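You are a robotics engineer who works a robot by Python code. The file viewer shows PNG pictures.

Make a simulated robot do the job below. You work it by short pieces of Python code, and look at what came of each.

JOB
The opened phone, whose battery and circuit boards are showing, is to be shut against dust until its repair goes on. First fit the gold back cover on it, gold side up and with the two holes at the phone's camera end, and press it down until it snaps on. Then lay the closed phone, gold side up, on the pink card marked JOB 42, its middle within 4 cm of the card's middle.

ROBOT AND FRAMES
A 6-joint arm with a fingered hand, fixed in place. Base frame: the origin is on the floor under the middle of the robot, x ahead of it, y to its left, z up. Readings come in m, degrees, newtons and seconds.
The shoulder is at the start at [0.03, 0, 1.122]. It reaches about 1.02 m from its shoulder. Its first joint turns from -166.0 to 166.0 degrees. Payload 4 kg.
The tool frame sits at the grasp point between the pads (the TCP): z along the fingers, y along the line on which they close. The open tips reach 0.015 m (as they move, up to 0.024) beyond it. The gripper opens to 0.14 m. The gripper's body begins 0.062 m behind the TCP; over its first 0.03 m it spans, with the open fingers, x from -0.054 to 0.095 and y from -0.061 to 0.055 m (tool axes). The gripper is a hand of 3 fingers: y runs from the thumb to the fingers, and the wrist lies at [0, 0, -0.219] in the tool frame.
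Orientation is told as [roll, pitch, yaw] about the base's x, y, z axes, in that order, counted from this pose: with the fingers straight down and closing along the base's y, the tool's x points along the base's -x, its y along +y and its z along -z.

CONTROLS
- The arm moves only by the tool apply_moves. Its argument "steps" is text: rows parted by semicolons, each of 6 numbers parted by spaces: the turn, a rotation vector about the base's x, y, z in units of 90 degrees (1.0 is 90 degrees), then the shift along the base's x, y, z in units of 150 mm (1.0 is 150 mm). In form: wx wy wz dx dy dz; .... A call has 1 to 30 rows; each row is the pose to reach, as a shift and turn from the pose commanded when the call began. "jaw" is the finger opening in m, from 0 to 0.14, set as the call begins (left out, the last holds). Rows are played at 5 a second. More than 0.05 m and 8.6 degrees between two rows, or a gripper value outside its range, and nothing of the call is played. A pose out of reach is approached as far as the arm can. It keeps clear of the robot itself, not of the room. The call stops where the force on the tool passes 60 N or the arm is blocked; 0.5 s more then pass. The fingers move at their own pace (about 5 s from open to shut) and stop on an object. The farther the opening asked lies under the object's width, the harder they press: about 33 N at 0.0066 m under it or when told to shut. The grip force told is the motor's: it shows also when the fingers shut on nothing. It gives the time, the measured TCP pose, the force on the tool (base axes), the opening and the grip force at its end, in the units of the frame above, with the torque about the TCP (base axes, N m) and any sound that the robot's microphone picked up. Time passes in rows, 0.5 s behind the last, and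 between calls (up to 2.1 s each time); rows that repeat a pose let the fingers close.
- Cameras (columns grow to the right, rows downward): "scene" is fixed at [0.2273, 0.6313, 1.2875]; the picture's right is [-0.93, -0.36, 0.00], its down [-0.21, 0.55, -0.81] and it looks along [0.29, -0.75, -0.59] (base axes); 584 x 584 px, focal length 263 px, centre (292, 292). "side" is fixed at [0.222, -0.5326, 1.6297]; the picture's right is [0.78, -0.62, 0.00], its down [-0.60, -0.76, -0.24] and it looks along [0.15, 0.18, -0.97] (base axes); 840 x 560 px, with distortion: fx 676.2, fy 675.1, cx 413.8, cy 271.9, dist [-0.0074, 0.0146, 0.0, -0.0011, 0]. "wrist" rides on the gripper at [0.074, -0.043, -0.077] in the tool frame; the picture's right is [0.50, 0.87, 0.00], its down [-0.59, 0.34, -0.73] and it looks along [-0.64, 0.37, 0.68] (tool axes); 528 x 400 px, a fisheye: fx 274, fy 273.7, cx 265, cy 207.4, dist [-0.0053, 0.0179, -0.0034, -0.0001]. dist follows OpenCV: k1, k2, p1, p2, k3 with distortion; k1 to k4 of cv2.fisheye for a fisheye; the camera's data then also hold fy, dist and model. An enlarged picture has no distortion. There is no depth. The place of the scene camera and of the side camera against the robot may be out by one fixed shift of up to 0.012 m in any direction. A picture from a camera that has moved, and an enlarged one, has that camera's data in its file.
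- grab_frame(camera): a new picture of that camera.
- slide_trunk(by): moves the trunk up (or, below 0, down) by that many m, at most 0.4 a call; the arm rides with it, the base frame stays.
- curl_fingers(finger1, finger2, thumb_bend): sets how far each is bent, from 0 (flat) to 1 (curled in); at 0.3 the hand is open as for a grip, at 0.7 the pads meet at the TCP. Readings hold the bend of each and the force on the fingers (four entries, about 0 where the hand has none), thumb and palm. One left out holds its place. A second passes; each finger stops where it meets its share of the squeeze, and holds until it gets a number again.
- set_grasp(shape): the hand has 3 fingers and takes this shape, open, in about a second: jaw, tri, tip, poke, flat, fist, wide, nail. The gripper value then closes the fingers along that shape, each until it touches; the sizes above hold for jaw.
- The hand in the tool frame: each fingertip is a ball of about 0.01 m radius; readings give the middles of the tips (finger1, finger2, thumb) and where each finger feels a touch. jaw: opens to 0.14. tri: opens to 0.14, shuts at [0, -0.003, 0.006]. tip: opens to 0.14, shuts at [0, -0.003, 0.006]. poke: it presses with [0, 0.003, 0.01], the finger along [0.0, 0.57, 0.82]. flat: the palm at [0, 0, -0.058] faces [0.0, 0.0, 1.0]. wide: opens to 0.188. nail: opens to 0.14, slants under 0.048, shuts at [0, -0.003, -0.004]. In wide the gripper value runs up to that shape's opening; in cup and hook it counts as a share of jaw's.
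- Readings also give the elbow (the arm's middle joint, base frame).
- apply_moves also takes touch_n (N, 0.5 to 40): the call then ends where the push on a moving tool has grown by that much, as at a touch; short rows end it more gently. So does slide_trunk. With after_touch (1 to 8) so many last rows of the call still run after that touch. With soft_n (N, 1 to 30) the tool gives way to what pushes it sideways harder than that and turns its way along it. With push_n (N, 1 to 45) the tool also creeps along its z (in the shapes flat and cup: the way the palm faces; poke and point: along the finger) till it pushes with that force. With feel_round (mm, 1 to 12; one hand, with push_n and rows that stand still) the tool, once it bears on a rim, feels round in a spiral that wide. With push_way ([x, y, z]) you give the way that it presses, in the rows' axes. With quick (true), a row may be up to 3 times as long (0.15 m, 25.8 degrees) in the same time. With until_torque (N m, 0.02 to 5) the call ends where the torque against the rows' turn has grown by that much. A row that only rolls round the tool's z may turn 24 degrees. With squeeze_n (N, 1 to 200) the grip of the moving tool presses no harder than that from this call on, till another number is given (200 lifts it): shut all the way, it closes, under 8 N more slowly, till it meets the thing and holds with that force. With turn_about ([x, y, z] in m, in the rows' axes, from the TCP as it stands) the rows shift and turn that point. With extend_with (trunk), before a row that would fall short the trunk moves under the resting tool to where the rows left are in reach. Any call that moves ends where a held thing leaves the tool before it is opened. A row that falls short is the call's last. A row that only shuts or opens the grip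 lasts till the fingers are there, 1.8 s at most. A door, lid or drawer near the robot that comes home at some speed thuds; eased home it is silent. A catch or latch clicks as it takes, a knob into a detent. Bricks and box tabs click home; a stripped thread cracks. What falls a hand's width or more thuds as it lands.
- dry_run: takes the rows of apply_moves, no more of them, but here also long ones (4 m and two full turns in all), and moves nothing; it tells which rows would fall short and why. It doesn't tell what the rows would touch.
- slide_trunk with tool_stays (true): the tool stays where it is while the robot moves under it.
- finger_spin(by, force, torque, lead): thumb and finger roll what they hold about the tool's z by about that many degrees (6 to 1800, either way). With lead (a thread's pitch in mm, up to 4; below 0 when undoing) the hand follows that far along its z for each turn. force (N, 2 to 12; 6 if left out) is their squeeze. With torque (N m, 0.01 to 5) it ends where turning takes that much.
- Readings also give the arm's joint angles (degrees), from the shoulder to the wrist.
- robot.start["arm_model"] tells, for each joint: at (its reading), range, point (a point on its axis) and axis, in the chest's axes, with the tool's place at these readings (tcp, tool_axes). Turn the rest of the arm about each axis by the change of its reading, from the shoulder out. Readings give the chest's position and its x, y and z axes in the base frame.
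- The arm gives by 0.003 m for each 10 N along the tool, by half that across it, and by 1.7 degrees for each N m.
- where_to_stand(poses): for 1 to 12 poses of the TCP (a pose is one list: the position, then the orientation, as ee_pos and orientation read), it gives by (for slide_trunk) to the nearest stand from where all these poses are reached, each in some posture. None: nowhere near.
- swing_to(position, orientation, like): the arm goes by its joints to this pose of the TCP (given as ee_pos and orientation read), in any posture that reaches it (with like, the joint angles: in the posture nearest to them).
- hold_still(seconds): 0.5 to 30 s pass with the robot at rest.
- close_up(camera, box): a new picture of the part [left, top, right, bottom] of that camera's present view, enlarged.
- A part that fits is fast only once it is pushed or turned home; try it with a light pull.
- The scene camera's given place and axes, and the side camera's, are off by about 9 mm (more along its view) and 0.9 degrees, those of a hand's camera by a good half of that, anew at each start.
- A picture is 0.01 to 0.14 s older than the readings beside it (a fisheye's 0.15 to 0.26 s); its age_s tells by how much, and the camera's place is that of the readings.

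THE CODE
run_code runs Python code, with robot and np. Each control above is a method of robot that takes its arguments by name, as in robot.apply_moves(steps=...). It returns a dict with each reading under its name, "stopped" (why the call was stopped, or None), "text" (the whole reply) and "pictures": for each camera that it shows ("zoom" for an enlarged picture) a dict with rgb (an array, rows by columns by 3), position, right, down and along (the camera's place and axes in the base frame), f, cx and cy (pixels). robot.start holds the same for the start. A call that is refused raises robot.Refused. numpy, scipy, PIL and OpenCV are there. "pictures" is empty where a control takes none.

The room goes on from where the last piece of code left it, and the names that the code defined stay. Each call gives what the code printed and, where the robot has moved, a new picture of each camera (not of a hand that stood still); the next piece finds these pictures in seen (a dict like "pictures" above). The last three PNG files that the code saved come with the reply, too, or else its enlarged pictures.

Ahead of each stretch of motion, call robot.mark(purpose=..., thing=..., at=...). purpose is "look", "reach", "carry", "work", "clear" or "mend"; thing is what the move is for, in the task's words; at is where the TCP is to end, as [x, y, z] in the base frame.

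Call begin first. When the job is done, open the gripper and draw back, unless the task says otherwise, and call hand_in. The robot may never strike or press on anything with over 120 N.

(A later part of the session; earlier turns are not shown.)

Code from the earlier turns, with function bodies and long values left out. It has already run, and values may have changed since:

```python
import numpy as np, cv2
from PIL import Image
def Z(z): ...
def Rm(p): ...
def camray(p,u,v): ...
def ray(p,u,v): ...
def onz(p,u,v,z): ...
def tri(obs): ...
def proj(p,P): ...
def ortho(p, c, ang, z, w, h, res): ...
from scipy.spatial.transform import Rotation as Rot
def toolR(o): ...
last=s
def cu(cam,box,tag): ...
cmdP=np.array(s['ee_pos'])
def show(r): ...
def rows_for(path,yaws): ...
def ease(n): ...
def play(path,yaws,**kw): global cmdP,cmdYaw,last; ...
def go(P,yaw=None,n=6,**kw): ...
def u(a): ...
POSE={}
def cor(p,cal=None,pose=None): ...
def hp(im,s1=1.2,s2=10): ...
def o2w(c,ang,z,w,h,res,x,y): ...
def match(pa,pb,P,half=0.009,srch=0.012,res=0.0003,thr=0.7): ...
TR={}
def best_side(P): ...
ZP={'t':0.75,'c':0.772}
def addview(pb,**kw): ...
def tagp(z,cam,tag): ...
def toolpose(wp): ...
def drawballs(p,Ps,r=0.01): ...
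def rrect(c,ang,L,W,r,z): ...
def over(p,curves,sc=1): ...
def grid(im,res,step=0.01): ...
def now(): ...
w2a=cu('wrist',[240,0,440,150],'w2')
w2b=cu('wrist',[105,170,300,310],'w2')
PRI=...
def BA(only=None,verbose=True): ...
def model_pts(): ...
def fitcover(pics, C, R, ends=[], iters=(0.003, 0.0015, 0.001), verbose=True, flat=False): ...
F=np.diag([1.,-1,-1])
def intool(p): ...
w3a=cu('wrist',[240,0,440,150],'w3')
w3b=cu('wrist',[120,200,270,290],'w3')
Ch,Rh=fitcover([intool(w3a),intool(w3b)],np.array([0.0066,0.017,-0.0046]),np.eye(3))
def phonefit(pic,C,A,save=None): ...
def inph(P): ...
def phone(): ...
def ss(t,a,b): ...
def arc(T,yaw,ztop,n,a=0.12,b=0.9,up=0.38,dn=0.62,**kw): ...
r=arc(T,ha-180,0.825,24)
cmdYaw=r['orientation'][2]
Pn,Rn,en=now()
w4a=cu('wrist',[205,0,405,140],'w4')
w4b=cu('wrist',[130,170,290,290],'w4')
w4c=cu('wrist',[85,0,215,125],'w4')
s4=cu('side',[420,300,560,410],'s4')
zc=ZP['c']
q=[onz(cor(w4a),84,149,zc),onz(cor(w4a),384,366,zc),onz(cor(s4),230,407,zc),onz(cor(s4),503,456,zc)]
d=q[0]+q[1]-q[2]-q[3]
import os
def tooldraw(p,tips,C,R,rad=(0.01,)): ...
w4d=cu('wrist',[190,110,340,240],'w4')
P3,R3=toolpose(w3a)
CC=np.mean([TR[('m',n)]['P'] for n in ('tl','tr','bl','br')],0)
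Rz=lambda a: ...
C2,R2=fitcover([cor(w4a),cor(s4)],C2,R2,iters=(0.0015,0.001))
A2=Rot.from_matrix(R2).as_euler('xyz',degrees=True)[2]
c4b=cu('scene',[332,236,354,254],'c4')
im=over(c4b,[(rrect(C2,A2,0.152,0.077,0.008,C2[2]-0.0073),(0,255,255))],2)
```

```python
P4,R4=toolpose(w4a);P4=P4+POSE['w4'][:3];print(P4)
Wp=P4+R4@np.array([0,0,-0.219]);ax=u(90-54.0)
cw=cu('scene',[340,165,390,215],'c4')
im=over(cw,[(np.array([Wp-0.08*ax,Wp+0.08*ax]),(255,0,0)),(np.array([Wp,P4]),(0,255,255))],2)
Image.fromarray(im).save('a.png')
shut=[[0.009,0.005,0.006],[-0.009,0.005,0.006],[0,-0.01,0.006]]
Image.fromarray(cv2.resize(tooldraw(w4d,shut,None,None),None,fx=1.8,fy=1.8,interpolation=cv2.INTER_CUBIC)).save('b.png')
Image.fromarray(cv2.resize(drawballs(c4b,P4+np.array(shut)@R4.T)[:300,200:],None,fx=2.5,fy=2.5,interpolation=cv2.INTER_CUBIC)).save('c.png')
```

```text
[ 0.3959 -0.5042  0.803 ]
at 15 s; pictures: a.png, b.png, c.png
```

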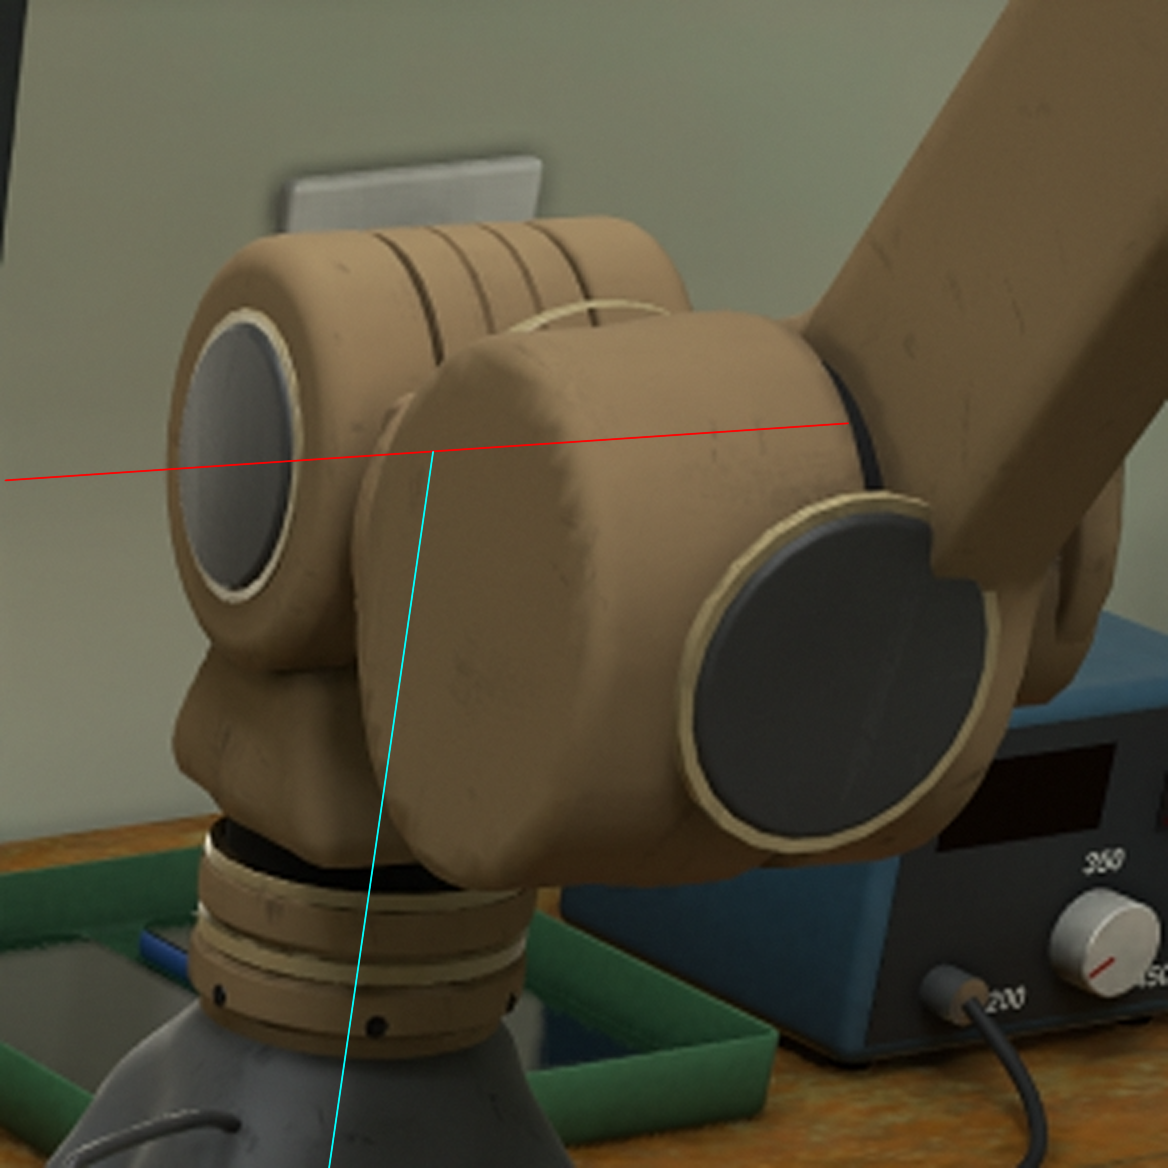

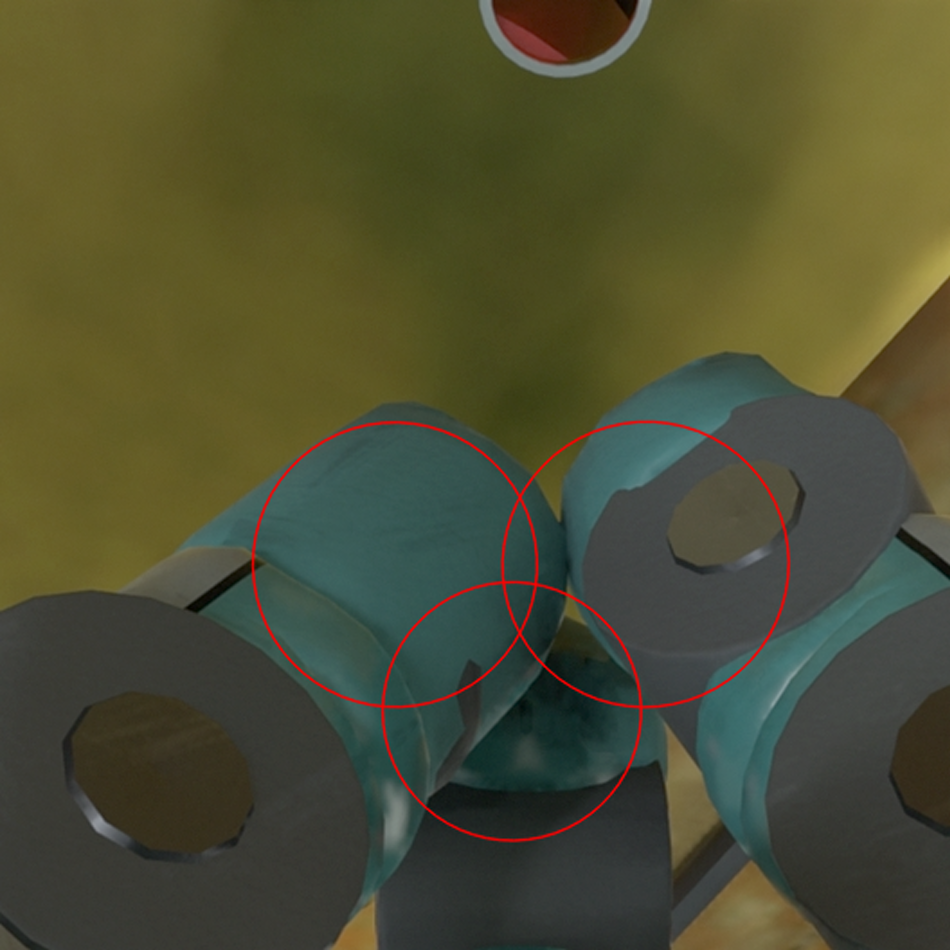

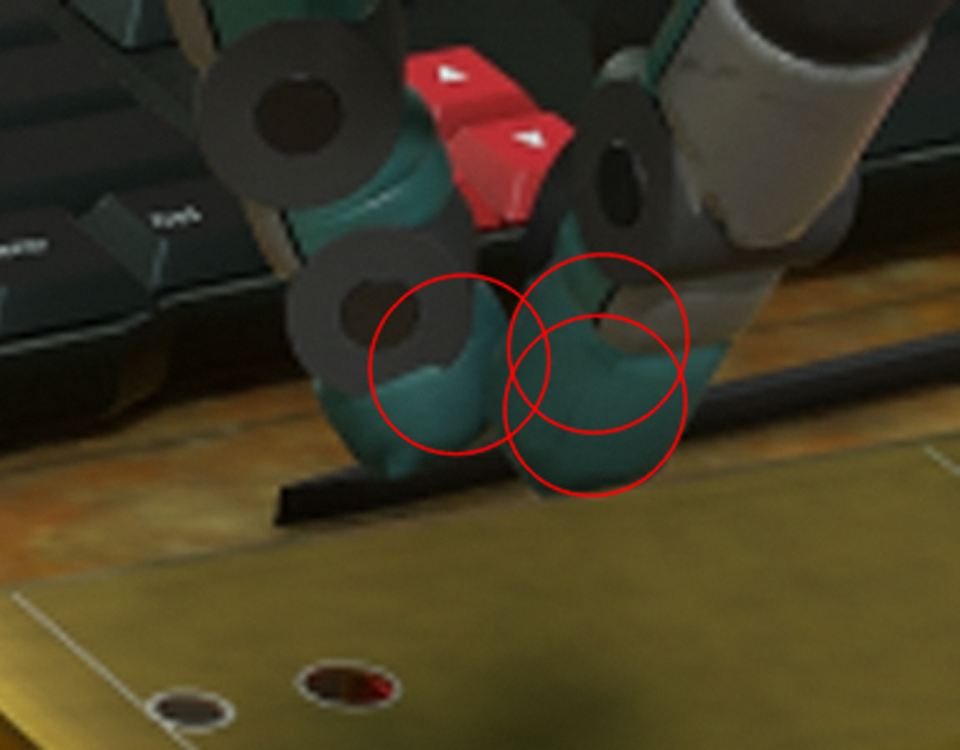

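```python
def rows_for(path,yaws,tilts=None):
    out=[]
    for i,(p,y) in enumerate(zip(path,yaws)):
        w=np.array([0,0,y-cmdYaw],float)
        if tilts is not None: w=np.degrees((Rot.from_rotvec(np.radians([*tilts[i],0]))*Rot.from_rotvec(np.radians(w))).as_rotvec())
        out.append('%.5f %.5f %.5f %.5f %.5f %.5f'%(*(w/90),*((np.array(p)-cmdP)/0.15)))
    return '; '.join(out)
def play(path,yaws,tilt=None,**kw):
    global cmdP,cmdYaw,last
    tl=None if tilt is None else [np.array(tilt)*t for t in ease(len(path))]
    r=robot.apply_moves(steps=rows_for(path,yaws,tl),**kw); last=r
    if r['stopped']: cmdP=np.array(r['ee_pos']);cmdYaw=cmdYaw+(r['orientation'][2]-cmdYaw+180)%360-180
    else: cmdP=np.array(path[-1],float);cmdYaw=yaws[-1]
    print('\n'.join(l for l in r['text'].split('\n') if not l.startswith(('chest','elbow','trunk','joints allow','shape'))),'\n'); return r
cmdP=P4.copy();cmdYaw=-139.02
G=C2+0.0163*u(A2-90)-0.006*u(A2);G[2]=0.770
robot.mark(purpose='mend',thing='gold back cover',at=G.tolist())
r=go([G[0],G[1],0.796],A2-180,n=21,jaw=0.13,squeeze_n=200,tilt=[0.2,-0.05])
if r['opening']>0.125:
    r=go(G,n=6)
    w5a=cu('wrist',[240,0,460,170],'w5');w5b=cu('wrist',[105,170,300,310],'w5')
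    Ch,Rh=fitcover([intool(w5a),intool(w5b)],np.array([0.006,0.0163,-0.0008]),np.eye(3))
```

```text
time_s: 21.1
ee_pos: [0.3912, -0.5147, 0.7965]
orientation: [-0.3, 0.1, -139.0]
force: [-0.2, -0.6, 0.2]
wrist_torque: [0.02, 0.02, 0.0]
opening: 0.1302
gripper_force: 0.1
bend: [0.33, 0.33, 0.33]
finger forces: [0.0, 0.0, 0.1, 0.0, 0.0, 0.0]
fingertips: [[0.0663, 0.0378, 0.0062], [-0.0648, 0.0369, 0.0058], [-0.0003, -0.075, 0.0049]]
joint angles: [55.0, 63.5, 0.0, 143.1, 0.1, 90.2, -6.1] 

time_s: 22.6
ee_pos: [0.3902, -0.5147, 0.7713]
orientation: [-0.3, 0.1, -139.0]
force: [-0.7, -0.1, -0.5]
wrist_torque: [-0.04, 0.0, 0.0]
opening: 0.1302
gripper_force: 0.1
bend: [0.33, 0.33, 0.33]
finger forces: [0.1, 0.0, 0.0, 0.1, 0.0, 0.1]
fingertips: [[0.0663, 0.0378, 0.0062], [-0.0648, 0.0369, 0.0058], [-0.0003, -0.075, 0.0049]]
joint angles: [55.0, 66.9, 0.0, 144.9, 0.1, 90.2, -6.0] 

n [19 24 27 33] med 0.008902141322649632 dr [0.0054 0.0034] C [ 0.0054  0.0168 -0.0022] rpy [-0.2244  0.1693  0.3714]
at 23 s; pictures: scene, wrist, side, 062_zoom.png, 063_zoom.png
```

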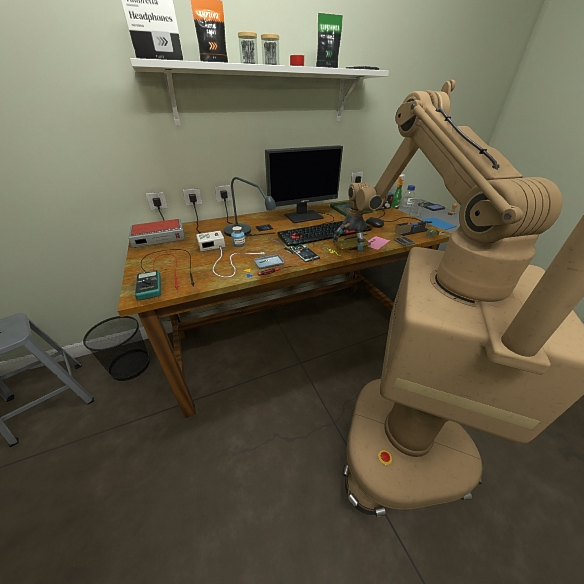

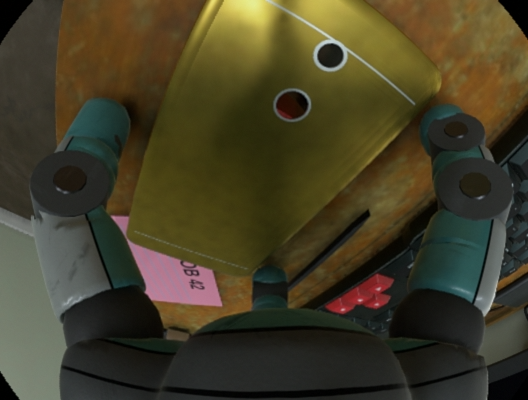

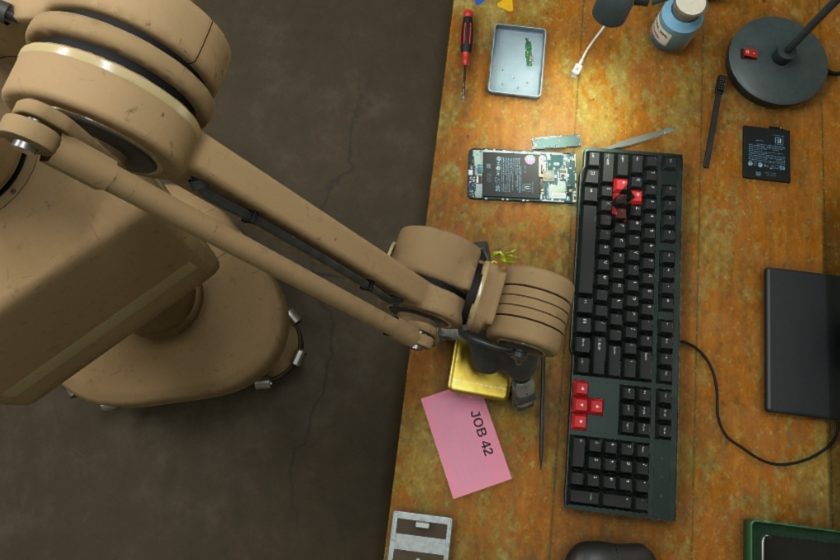

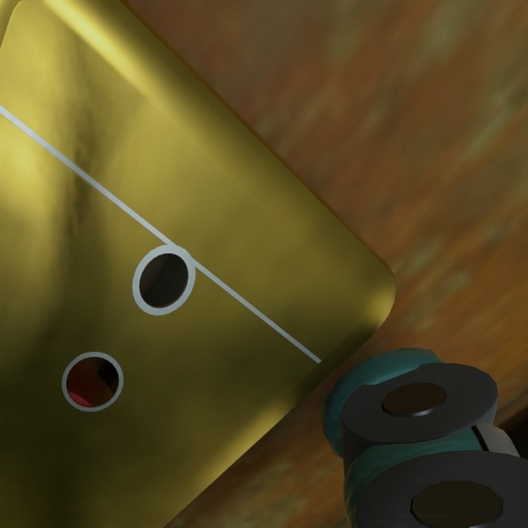

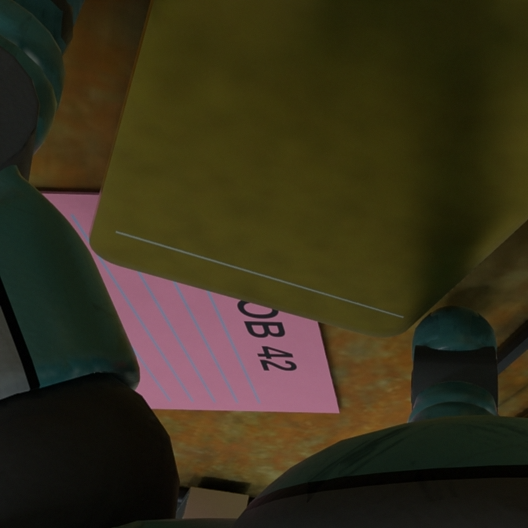

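```python
T=cmdP+np.array([0,0,-0.001])
r=play([T]*7,[cmdYaw]*7,jaw=0.101,squeeze_n=20)
def held(tag):
    global Ch,Rh
    a=cu('wrist',[240,0,460,170],tag);b=cu('wrist',[105,170,300,310],tag)
    Ch,Rh=fitcover([intool(a),intool(b)],Ch,Rh);return a,b
w6a,w6b=held('w6')
c6=cu('scene',[335,226,369,256],'c6');w6t=cu('wrist',[70,85,190,205],'w6')
Image.fromarray(np.hstack([w6t['rgb'],w6a['rgb']])).save('a.png');Image.fromarray(c6['rgb']).save('b.png')
```

```text
time_s: 24.5
ee_pos: [0.3902, -0.5143, 0.7708]
orientation: [-0.3, 0.1, -138.9]
force: [0.3, 0.4, 0.6]
mean force: [0.09, -0.19, 0.36]
wrist_torque: [-0.01, 0.0, -0.01]
opening: 0.1045
gripper_force: 8.2
bend: [0.42, 0.42, 0.39]
finger forces: [2.5, 3.0, 0.0, 0.0, 5.5, 0.0]
fingertips: [[0.0518, 0.0298, 0.0061], [-0.0515, 0.0305, 0.0062], [-0.0005, -0.0629, 0.0047]]
touch: [[0.0521, 0.0211, 0.0053], [-0.0514, 0.021, 0.0054], [0.0006, -0.0554, 0.0053]]
joint angles: [55.0, 66.9, 0.0, 144.9, 0.1, 90.1, -6.0] 

n [19 24 27 33] med 0.009102691056400297 dr [0.0057 0.0008] C [ 0.0047  0.0172 -0.0002] rpy [ 0.1627  0.4806 -0.4117]
at 25 s; pictures: scene, wrist, side, a.png, b.png
```

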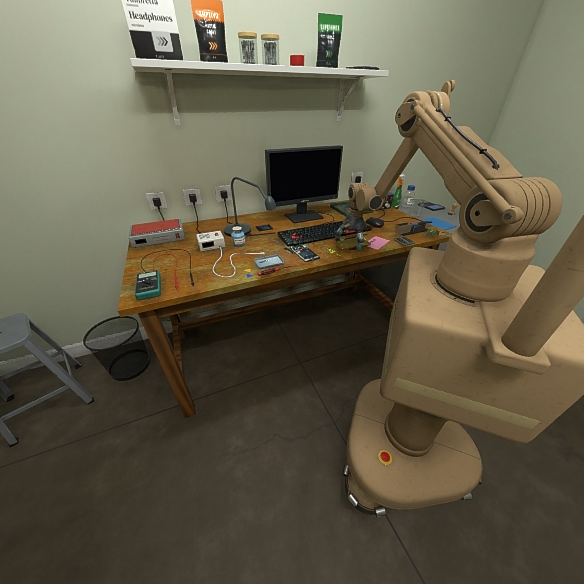

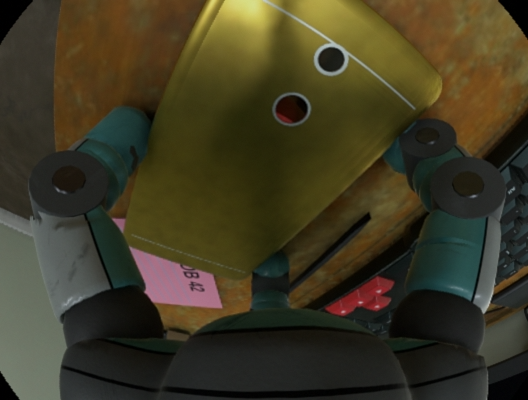

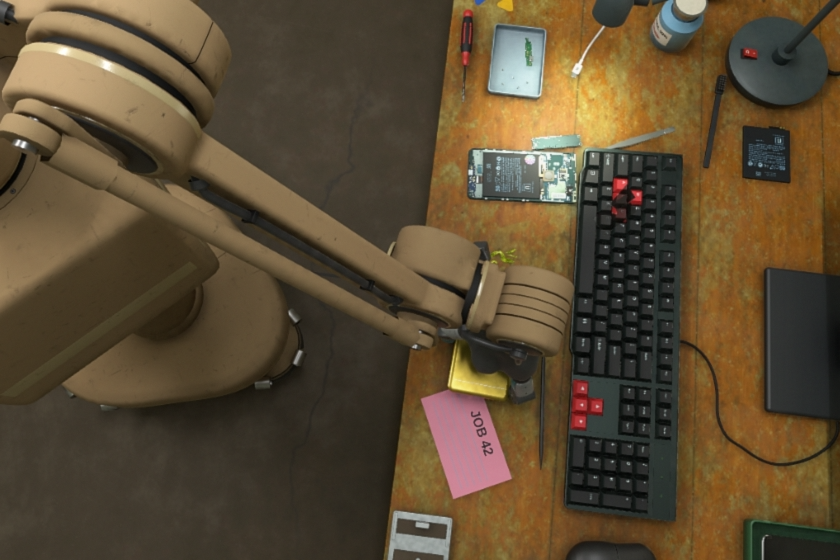

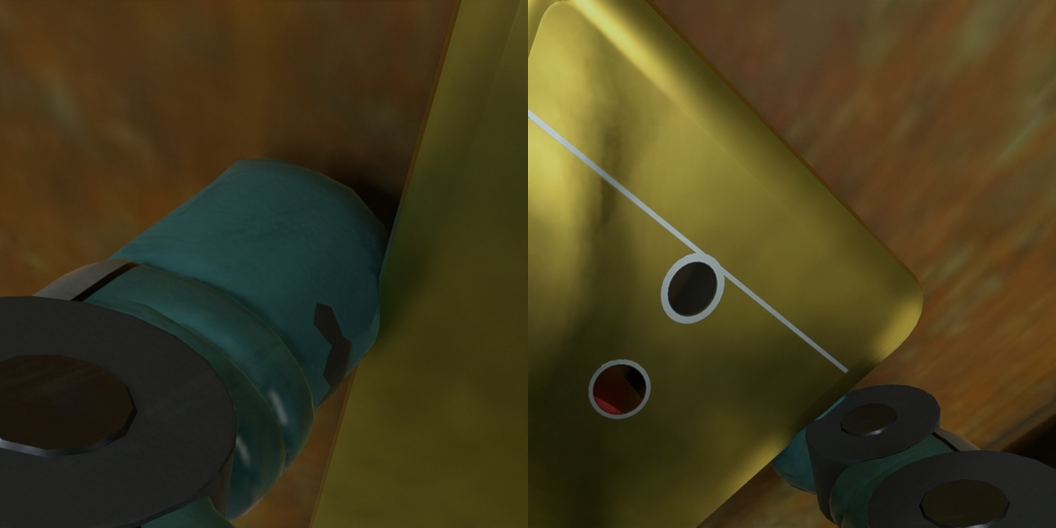

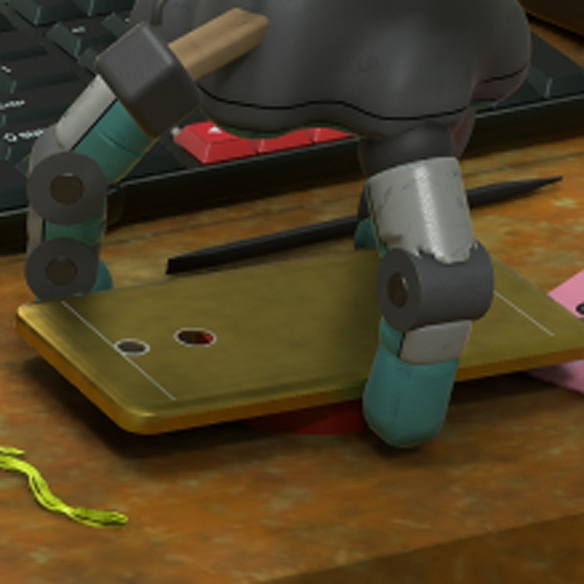

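```python
robot.mark(purpose='carry',thing='gold back cover',at=[0.552,-0.363,0.765])
r=go(cmdP+np.array([0,0,0.012]),n=6)
w7a,w7b=held('w7')
```

```text
time_s: 26.3
ee_pos: [0.3907, -0.5141, 0.7814]
orientation: [-0.2, 0.1, -139.0]
force: [-0.2, 0.7, -0.1]
wrist_torque: [0.02, -0.04, 0.02]
opening: 0.0977
gripper_force: 6.5
bend: [0.44, 0.45, 0.4]
finger forces: [8.7, 6.9, 0.0, 0.1, 15.6, 0.1]
fingertips: [[0.0488, 0.0282, 0.0061], [-0.0462, 0.0267, 0.0062], [-0.0001, -0.0646, 0.0054]]
touch: [[0.0487, 0.0196, 0.006], [-0.0461, 0.019, 0.0064], [0.0, -0.0571, 0.0044]]
joint angles: [55.0, 65.3, 0.0, 144.3, 0.1, 90.1, -6.0] 

n [19 24 27 33] med 0.013760274419371539 dr [0.0073 0.0046] C [ 0.0043  0.017  -0.    ] rpy [ 0.512  -0.5146 -0.5971]
at 26 s; pictures: scene, wrist, side, 072_zoom.png, 073_zoom.png
```

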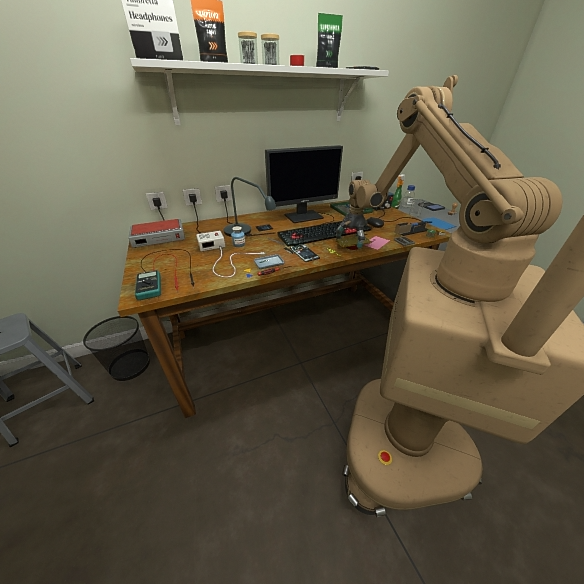

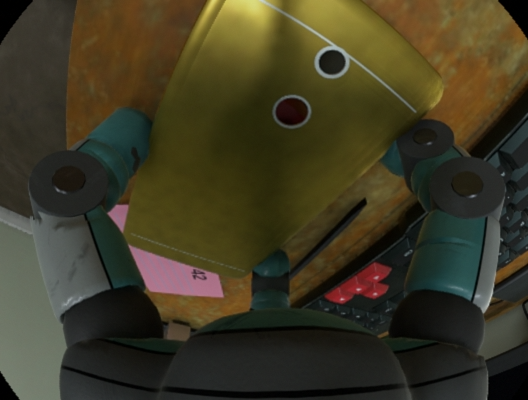

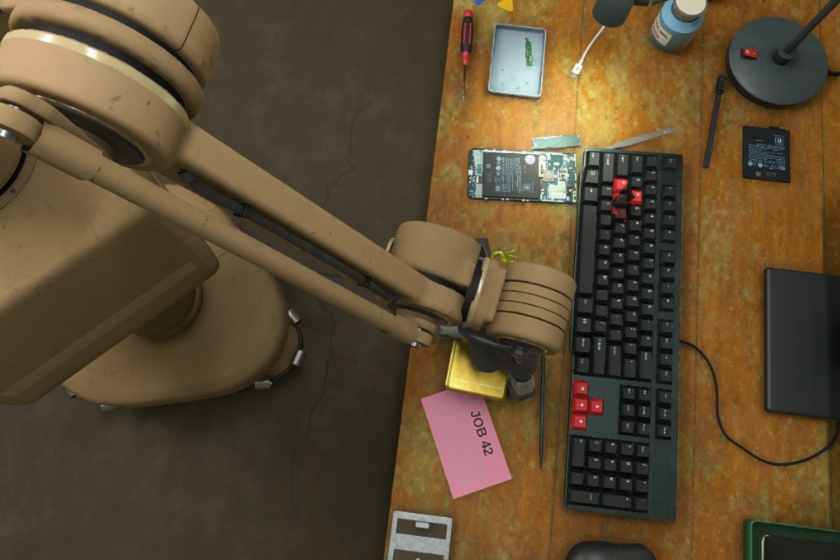

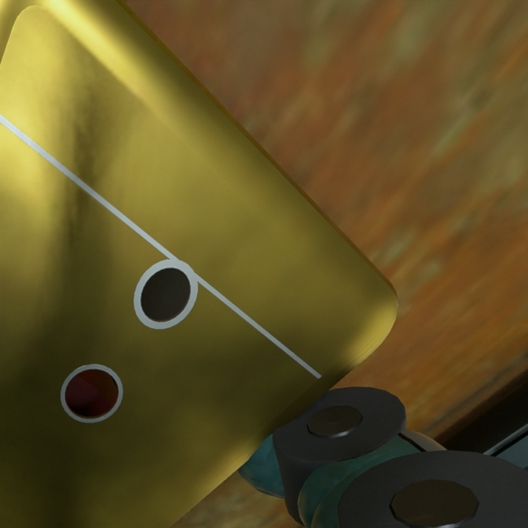

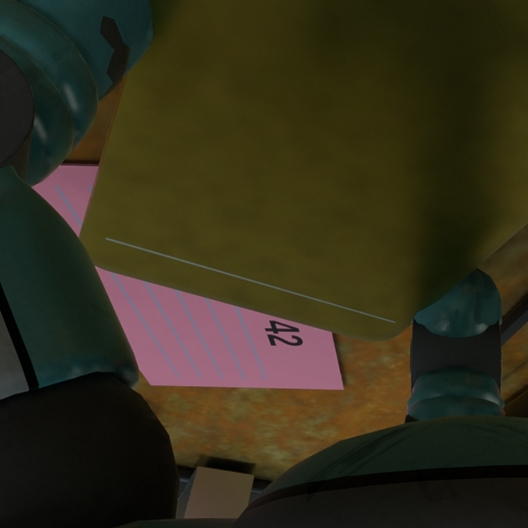

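```python
w8a,w8b=held('w8')
print(np.abs(cv2.GaussianBlur(w8a['rgb'].astype(np.float32)-w7a['rgb'],(0,0),2)).max())
w8a,w8b=held('w8')
c8=cu('scene',[335,222,369,256],'c8');w8t=cu('wrist',[70,85,190,205],'w8')
Image.fromarray(np.hstack([w8t['rgb'],w8a['rgb'],w8b['rgb']])).save('a.png');Image.fromarray(c8['rgb']).save('b.png')
```

```text
n [19 24 27 33] med 0.012495005815543747 dr [0.0071 0.0045] C [ 0.0043  0.017  -0.    ] rpy [ 0.5073 -0.5143 -0.5961]
17.078917
n [19 24 27 33] med 0.012914048295082498 dr [0.0075 0.0041] C [ 0.0043  0.017  -0.    ] rpy [ 0.5141 -0.5165 -0.596 ]
at 26 s; pictures: a.png, b.png
```

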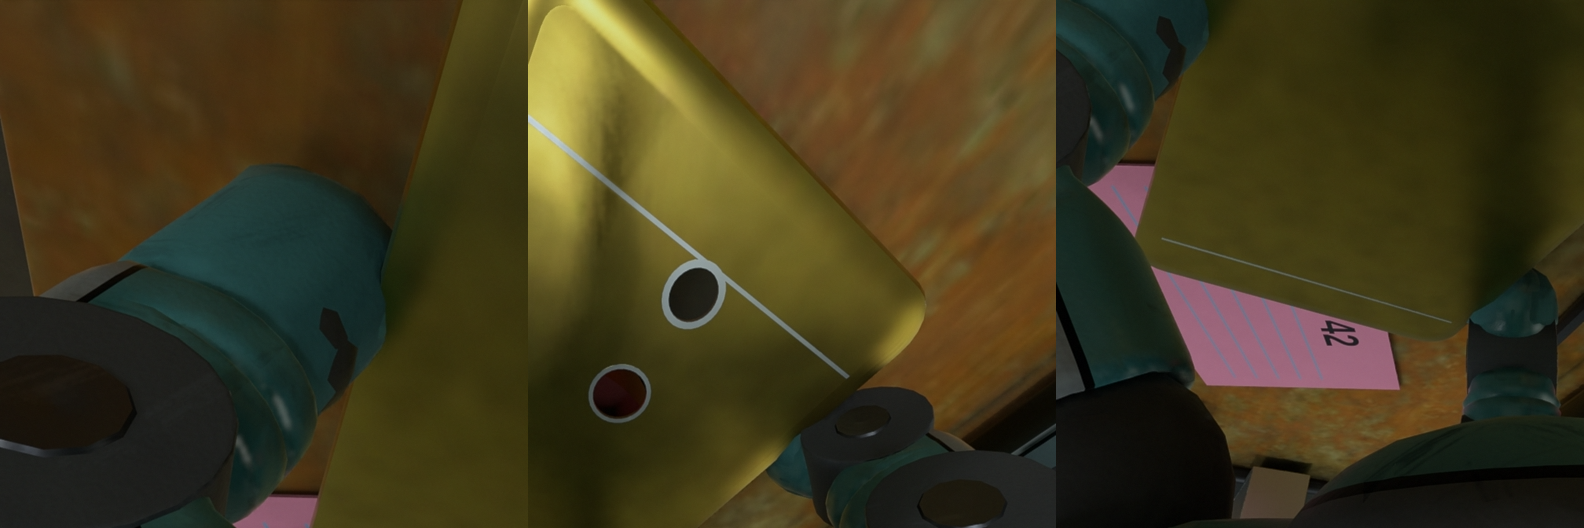

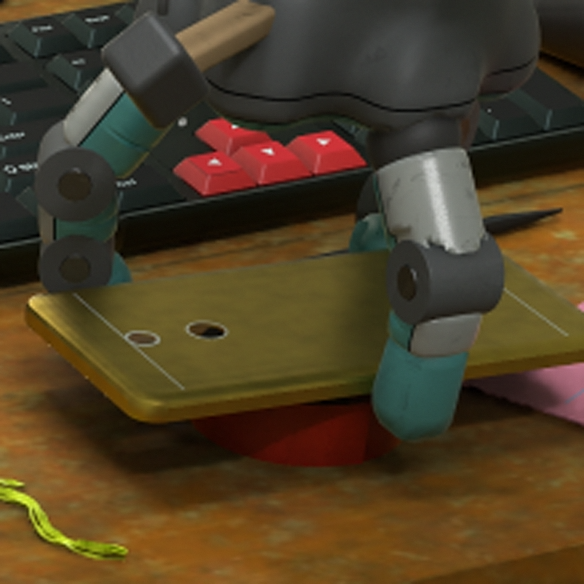

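```python
def rep(r):
    global last
    last=r;print('\n'.join(l for l in r['text'].split('\n') if not l.startswith(('chest','elbow','trunk','joints allow'))),'\n');return r
r=rep(robot.hold_still(seconds=1.2))
w9a,w9b=held('w9')
```

```text
time_s: 27.5
ee_pos: [0.3907, -0.5142, 0.7812]
orientation: [-0.3, 0.1, -139.0]
force: [0.0, 0.6, -0.2]
mean force: [0.24, 0.18, -0.28]
wrist_torque: [-0.01, -0.02, 0.03]
opening: 0.1013
gripper_force: 4.0
shape: jaw
bend: [0.43, 0.43, 0.4]
finger forces: [5.2, 5.8, 0.0, 0.1, 11.2, 0.0]
fingertips: [[0.0498, 0.0288, 0.0067], [-0.0499, 0.0293, 0.0063], [-0.0002, -0.0637, 0.0052]]
touch: [[0.0501, 0.0209, 0.0061], [-0.0499, 0.0203, 0.0059], [-0.0001, -0.0571, 0.0046]]
joint angles: [55.0, 65.3, 0.0, 144.3, 0.1, 90.1, -6.0] 

n [19 24 27 33] med 0.010207589454406469 dr [0.0073 0.0004] C [ 0.005   0.0172 -0.0005] rpy [ 0.8737 -1.02   -0.2973]
at 27 s; pictures: scene, wrist, side, 082_zoom.png, 083_zoom.png
```

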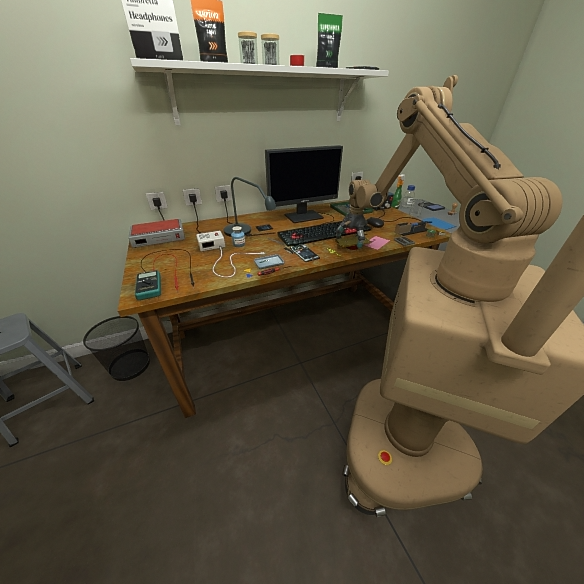

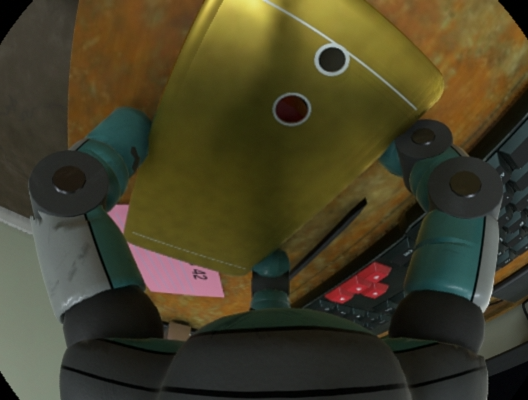

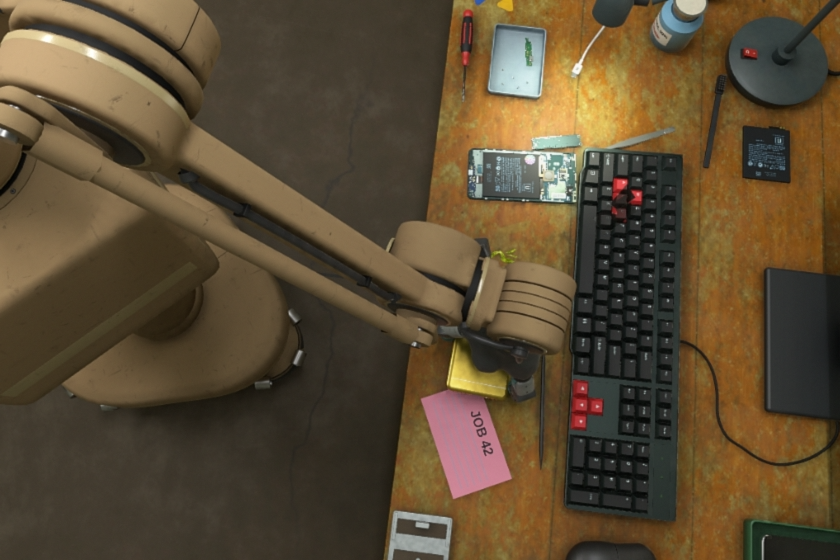

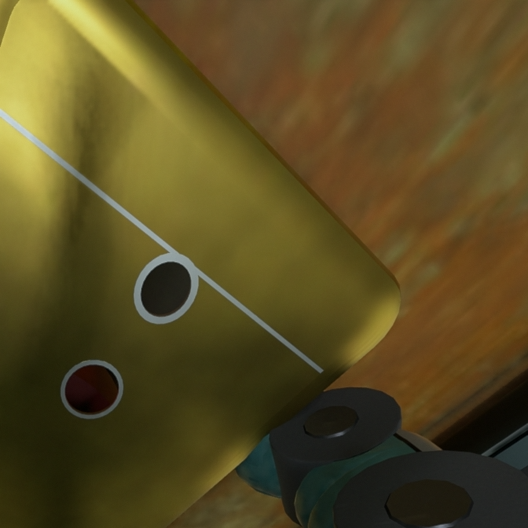

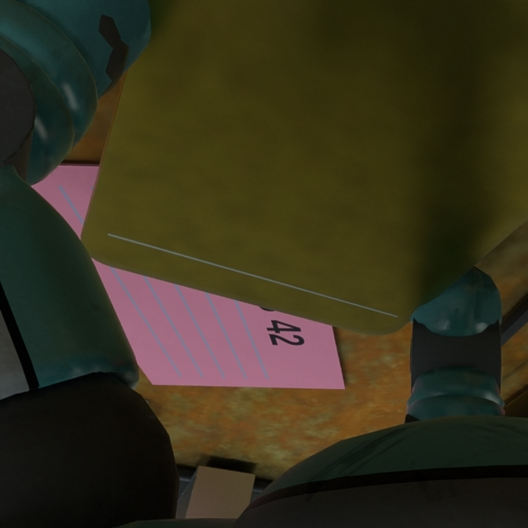

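```python
def corners(): print('top z at thumb,f1,f2 (mm)',[round(1000*(Ch+Rh@np.array(p))[2],2) for p in ([-0.005,0.038,0],[0.045,-0.038,0],[-0.055,-0.038,0])])
corners()
robot.mark(purpose='mend',thing='gold back cover',at=cmdP.tolist())
r=rep(robot.curl_fingers(finger1=0.43,finger2=0.43,thumb_bend=0.405))
w10a,w10b=held('w10');corners()
```

```text
top z at thumb,f1,f2 (mm) [np.float64(-0.01), np.float64(-0.27), np.float64(-2.05)]
time_s: 28.8
ee_pos: [0.3907, -0.5142, 0.7812]
orientation: [-0.3, 0.1, -139.0]
force: [-0.5, -0.3, 0.4]
mean force: [-0.01, -0.05, -0.23]
wrist_torque: [0.03, 0.0, -0.01]
opening: 0.0918
gripper_force: 4.6
shape: fingers
bend: [0.43, 0.43, 0.39]
finger forces: [2.4, 2.5, 0.0, 0.0, 4.9, 0.0]
fingertips: [[0.0495, 0.0286, 0.0071], [-0.0498, 0.0285, 0.0065], [-0.0005, -0.0653, 0.0043]]
touch: [[0.05, 0.0202, 0.0069], [-0.05, 0.0203, 0.0069], [-0.0004, -0.0567, 0.005]]
joint angles: [55.0, 65.3, 0.0, 144.3, 0.1, 90.1, -6.0] 

n [19 24 27 33] med 0.011493179614775813 dr [0.0056 0.0057] C [ 0.0049  0.0171 -0.0001] rpy [-0.0074 -1.0955 -0.2861]
top z at thumb,f1,f2 (mm) [np.float64(-0.23), np.float64(0.74), np.float64(-1.18)]
at 29 s; pictures: scene, wrist, side, 086_zoom.png, 087_zoom.png
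```

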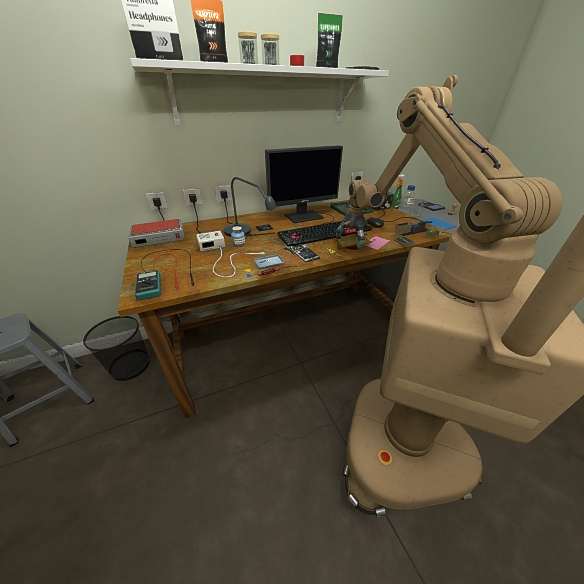

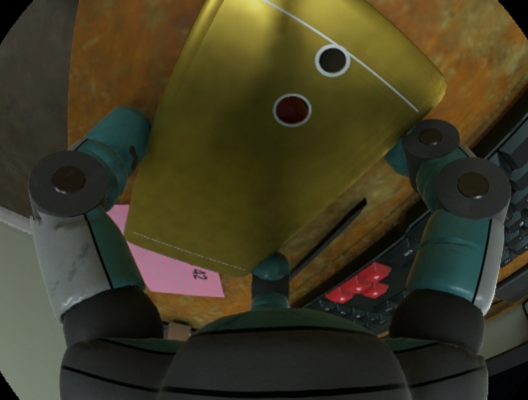

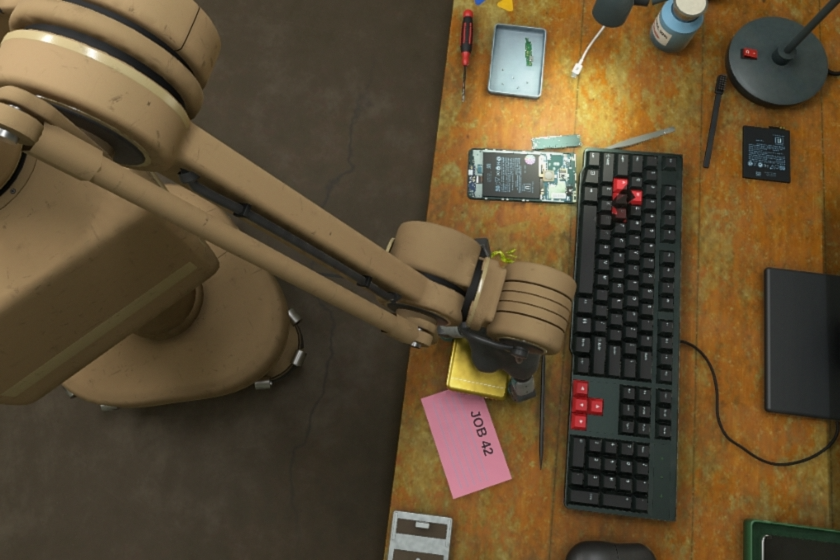

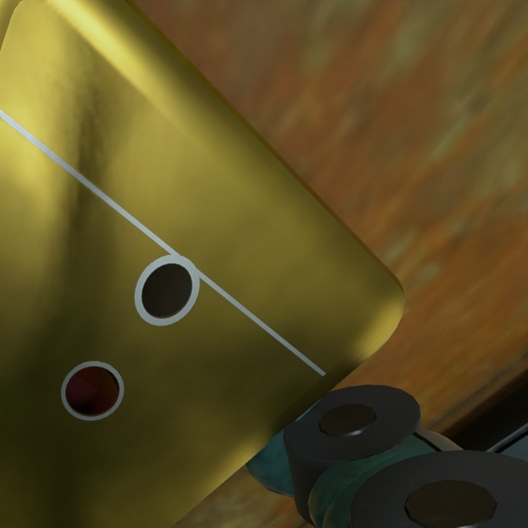

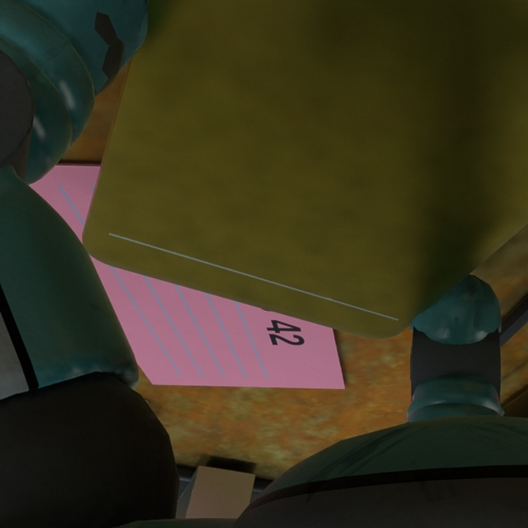

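```python
PC,PA=phone();print(PC,PA)
yh=Rot.from_matrix(Rh).as_euler('xyz',degrees=True)[2];ha=PA-yh
T=PC-Ch[0]*u(ha)-Ch[1]*u(ha+90)-0.0005*u(PA);T[2]=0.780
print(T,ha-180)
robot.mark(purpose='carry',thing='gold back cover',at=[float(T[0]),float(T[1]),0.766])
r=arc(T,ha-180,0.808,24,a=0.1,b=0.9,up=0.3,dn=0.65)
w11a,w11b=held('w11');corners()
```

```text
[ 0.5672 -0.3541  0.7545] -40.89481786832358
[ 0.552  -0.3635  0.78  ] -220.60876257526854
time_s: 34.1
ee_pos: [0.5533, -0.3628, 0.7802]
orientation: [-0.2, 0.4, 139.6]
force: [-0.4, 0.3, -1.3]
wrist_torque: [0.01, 0.01, 0.03]
opening: 0.0922
gripper_force: 4.9
bend: [0.42, 0.42, 0.37]
finger forces: [2.1, 2.3, 0.0, 0.1, 4.3, 0.0]
fingertips: [[0.0509, 0.0288, 0.0043], [-0.051, 0.0293, 0.005], [0.0, -0.0657, 0.0075]]
touch: [[0.0516, 0.021, 0.0051], [-0.0506, 0.0216, 0.0045], [0.0, -0.0574, 0.0048]]
joint angles: [34.9, 66.3, 0.0, 143.1, 0.2, 89.6, 95.5] 

n [19 24 27 33] med 0.009910537696288186 dr [ 0.0041 -0.005 ] C [ 0.0058  0.0181 -0.0015] rpy [ 3.4799  0.6403 -0.0371]
top z at thumb,f1,f2 (mm) [np.float64(0.84), np.float64(-4.33), np.float64(-3.21)]
at 34 s; pictures: scene, wrist, side, 090_zoom.png, 091_zoom.png
```

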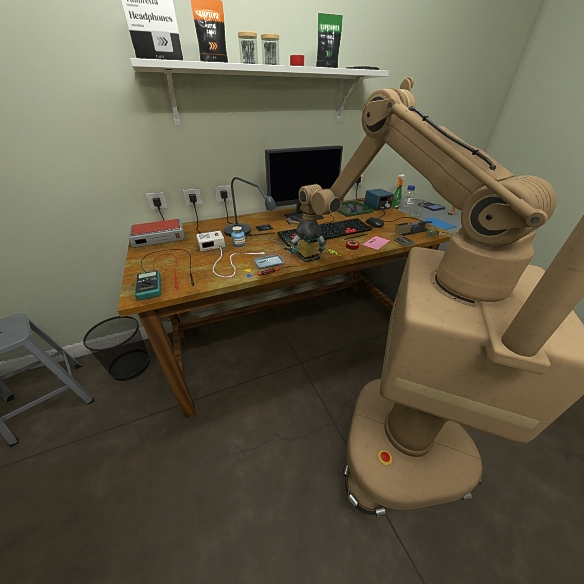

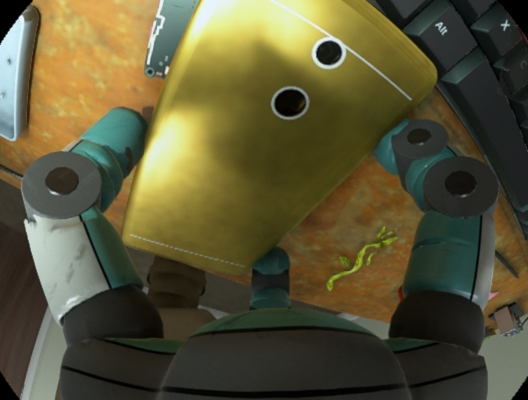

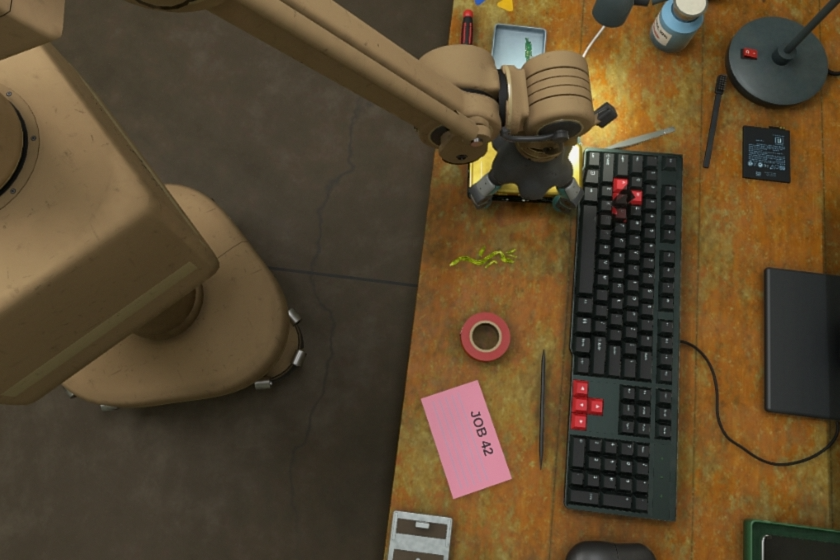

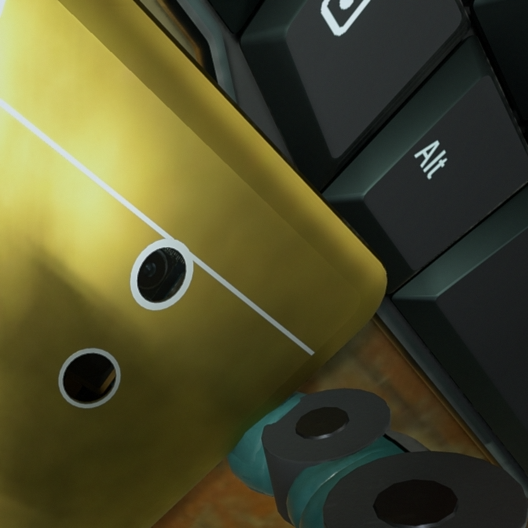

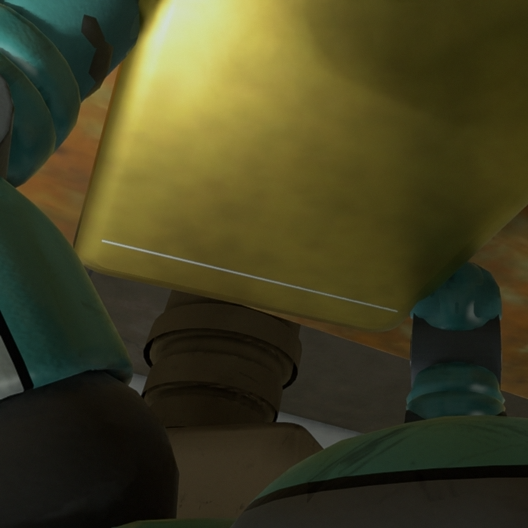

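```python
w11c=cu('wrist',[290,175,420,310],'w11');w11d=cu('wrist',[40,10,190,125],'w11')
s11=cu('side',[453,128,593,222],'s11');c11=cu('scene',[282,228,326,268],'c11')
for p in (w11c,w11d): addview(p,srch=0.006,thr=0.7,half=0.007)
P11,R11=toolpose(w11c);PRI['w11']=(np.array(r['ee_pos'])+cmdP-2*P11)/3
BA()
PC,PA=phone();print(PC,PA)
def handworld(p):
    P,R=toolpose(p);d=POSE.get(p['tag'],np.zeros(6));return P+d[:3],Rot.from_rotvec(d[3:]).as_matrix()@R@F
Ph,Rw=handworld(w11c);Cw=Ph+Rw@Ch;print('tcp',Ph,inph(Ph),'cover',inph(Cw),Rot.from_matrix(Rz(-PA)@Rw@Rh).as_euler('xyz',degrees=True))
print(w11a['position'],w11c['position'])
def outline(C,R,dz): return C+rrect([0,0],0,0.152,0.0766,0.008,dz)@R.T
cv=[(outline(Cw,Rw@Rh,-0.0073),(255,0,0)),(rrect(PC,PA,0.1494,0.0741,0.007,PC[2]),(0,255,255))]
Image.fromarray(over(s11,cv)).save('a.png');Image.fromarray(over(c11,cv)).save('b.png');Image.fromarray(np.hstack([w11c['rgb'],w11d['rgb']])).save('c.png')
```

```text
w11 18 (array([-4.2789,  1.5183,  0.    ]), array([0.5296, 0.2201, 0.    ]))
w11 3 (array([-3.319 ,  1.8593,  0.    ]), array([0.0076, 0.043 , 0.    ]))
wrist [-3.8174  1.0493  1.3296] [0.144  0.1941 0.7009] sd [0.4318 1.988  1.8284]
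side [6.3398 4.3488 8.5666] [-0.493  -0.2765  0.4041] sd [2.4614 1.8138 2.9667]
scene [-5.0046 -8.2986 -5.38  ] [0.0981 0.3911 0.4787] sd [2.7841 2.5928 3.0056]
{'t': np.float64(0.7505854563636835), 'c': np.float64(0.7703578796877032), 'k': np.float64(0.7527484838096034)} [0.0027 0.0027 0.0027]
{'w0': array([ 0. ,  0.4, -0.8, -0.3,  1.1, -0.6]), 'w1': array([-0.6, -0.4, -0.3, -0.4,  0.9,  1.3]), 'w11': array([ 0.8, -1.3, -0.1,  0.4, -0.6,  0.7]), 'w2': array([ 0.9, -1.4,  1.7, -1.3,  0.5, -0.8]), 'w3': array([ 0.7,  0.1, -1. ,  0.6, -0.3, -0.2]), 'w4': array([ 0.6, -0.6,  0.5, -0.5,  0.1,  0.2])}
[('s0', 58, 0.04), ('c0', 114, 0.08), ('w0', 31, 0.07), ('w11', 3, 0.04), ('w0', 53, 0.07), ('w11', 18, 0.07), ('s0', 39, 0.06), ('w0', 30, 0.06), ('w1', 32, 0.08), ('w4', 3, 0.09), ('w4', 3, 0.05), ('w2', 4, 0.14), ('w1', 15, 0.08), ('s0', 62, 0.04), ('w1', 56, 0.04), ('w4', 16, 0.04), ('w3', 5, 0.08), ('w2', 23, 0.04), ('s0', 6, 0.21), ('c0', 6, 0.53), ('s0', 3, 0.26), ('c0', 2, 0.6), ('c1', 3, 0.64)]
[ 0.5655 -0.3534  0.7556] -40.71563316305398
tcp [ 0.5531 -0.3626  0.7803] [ -3.3685 -15.0342  29.7363] cover [ 2.3886  3.0748 28.3277] [3.677  0.1498 0.2589]
[ 0.6354 -0.3772  0.8589] [ 0.6354 -0.3772  0.8589]
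at 34 s; pictures: a.png, b.png, c.png
```

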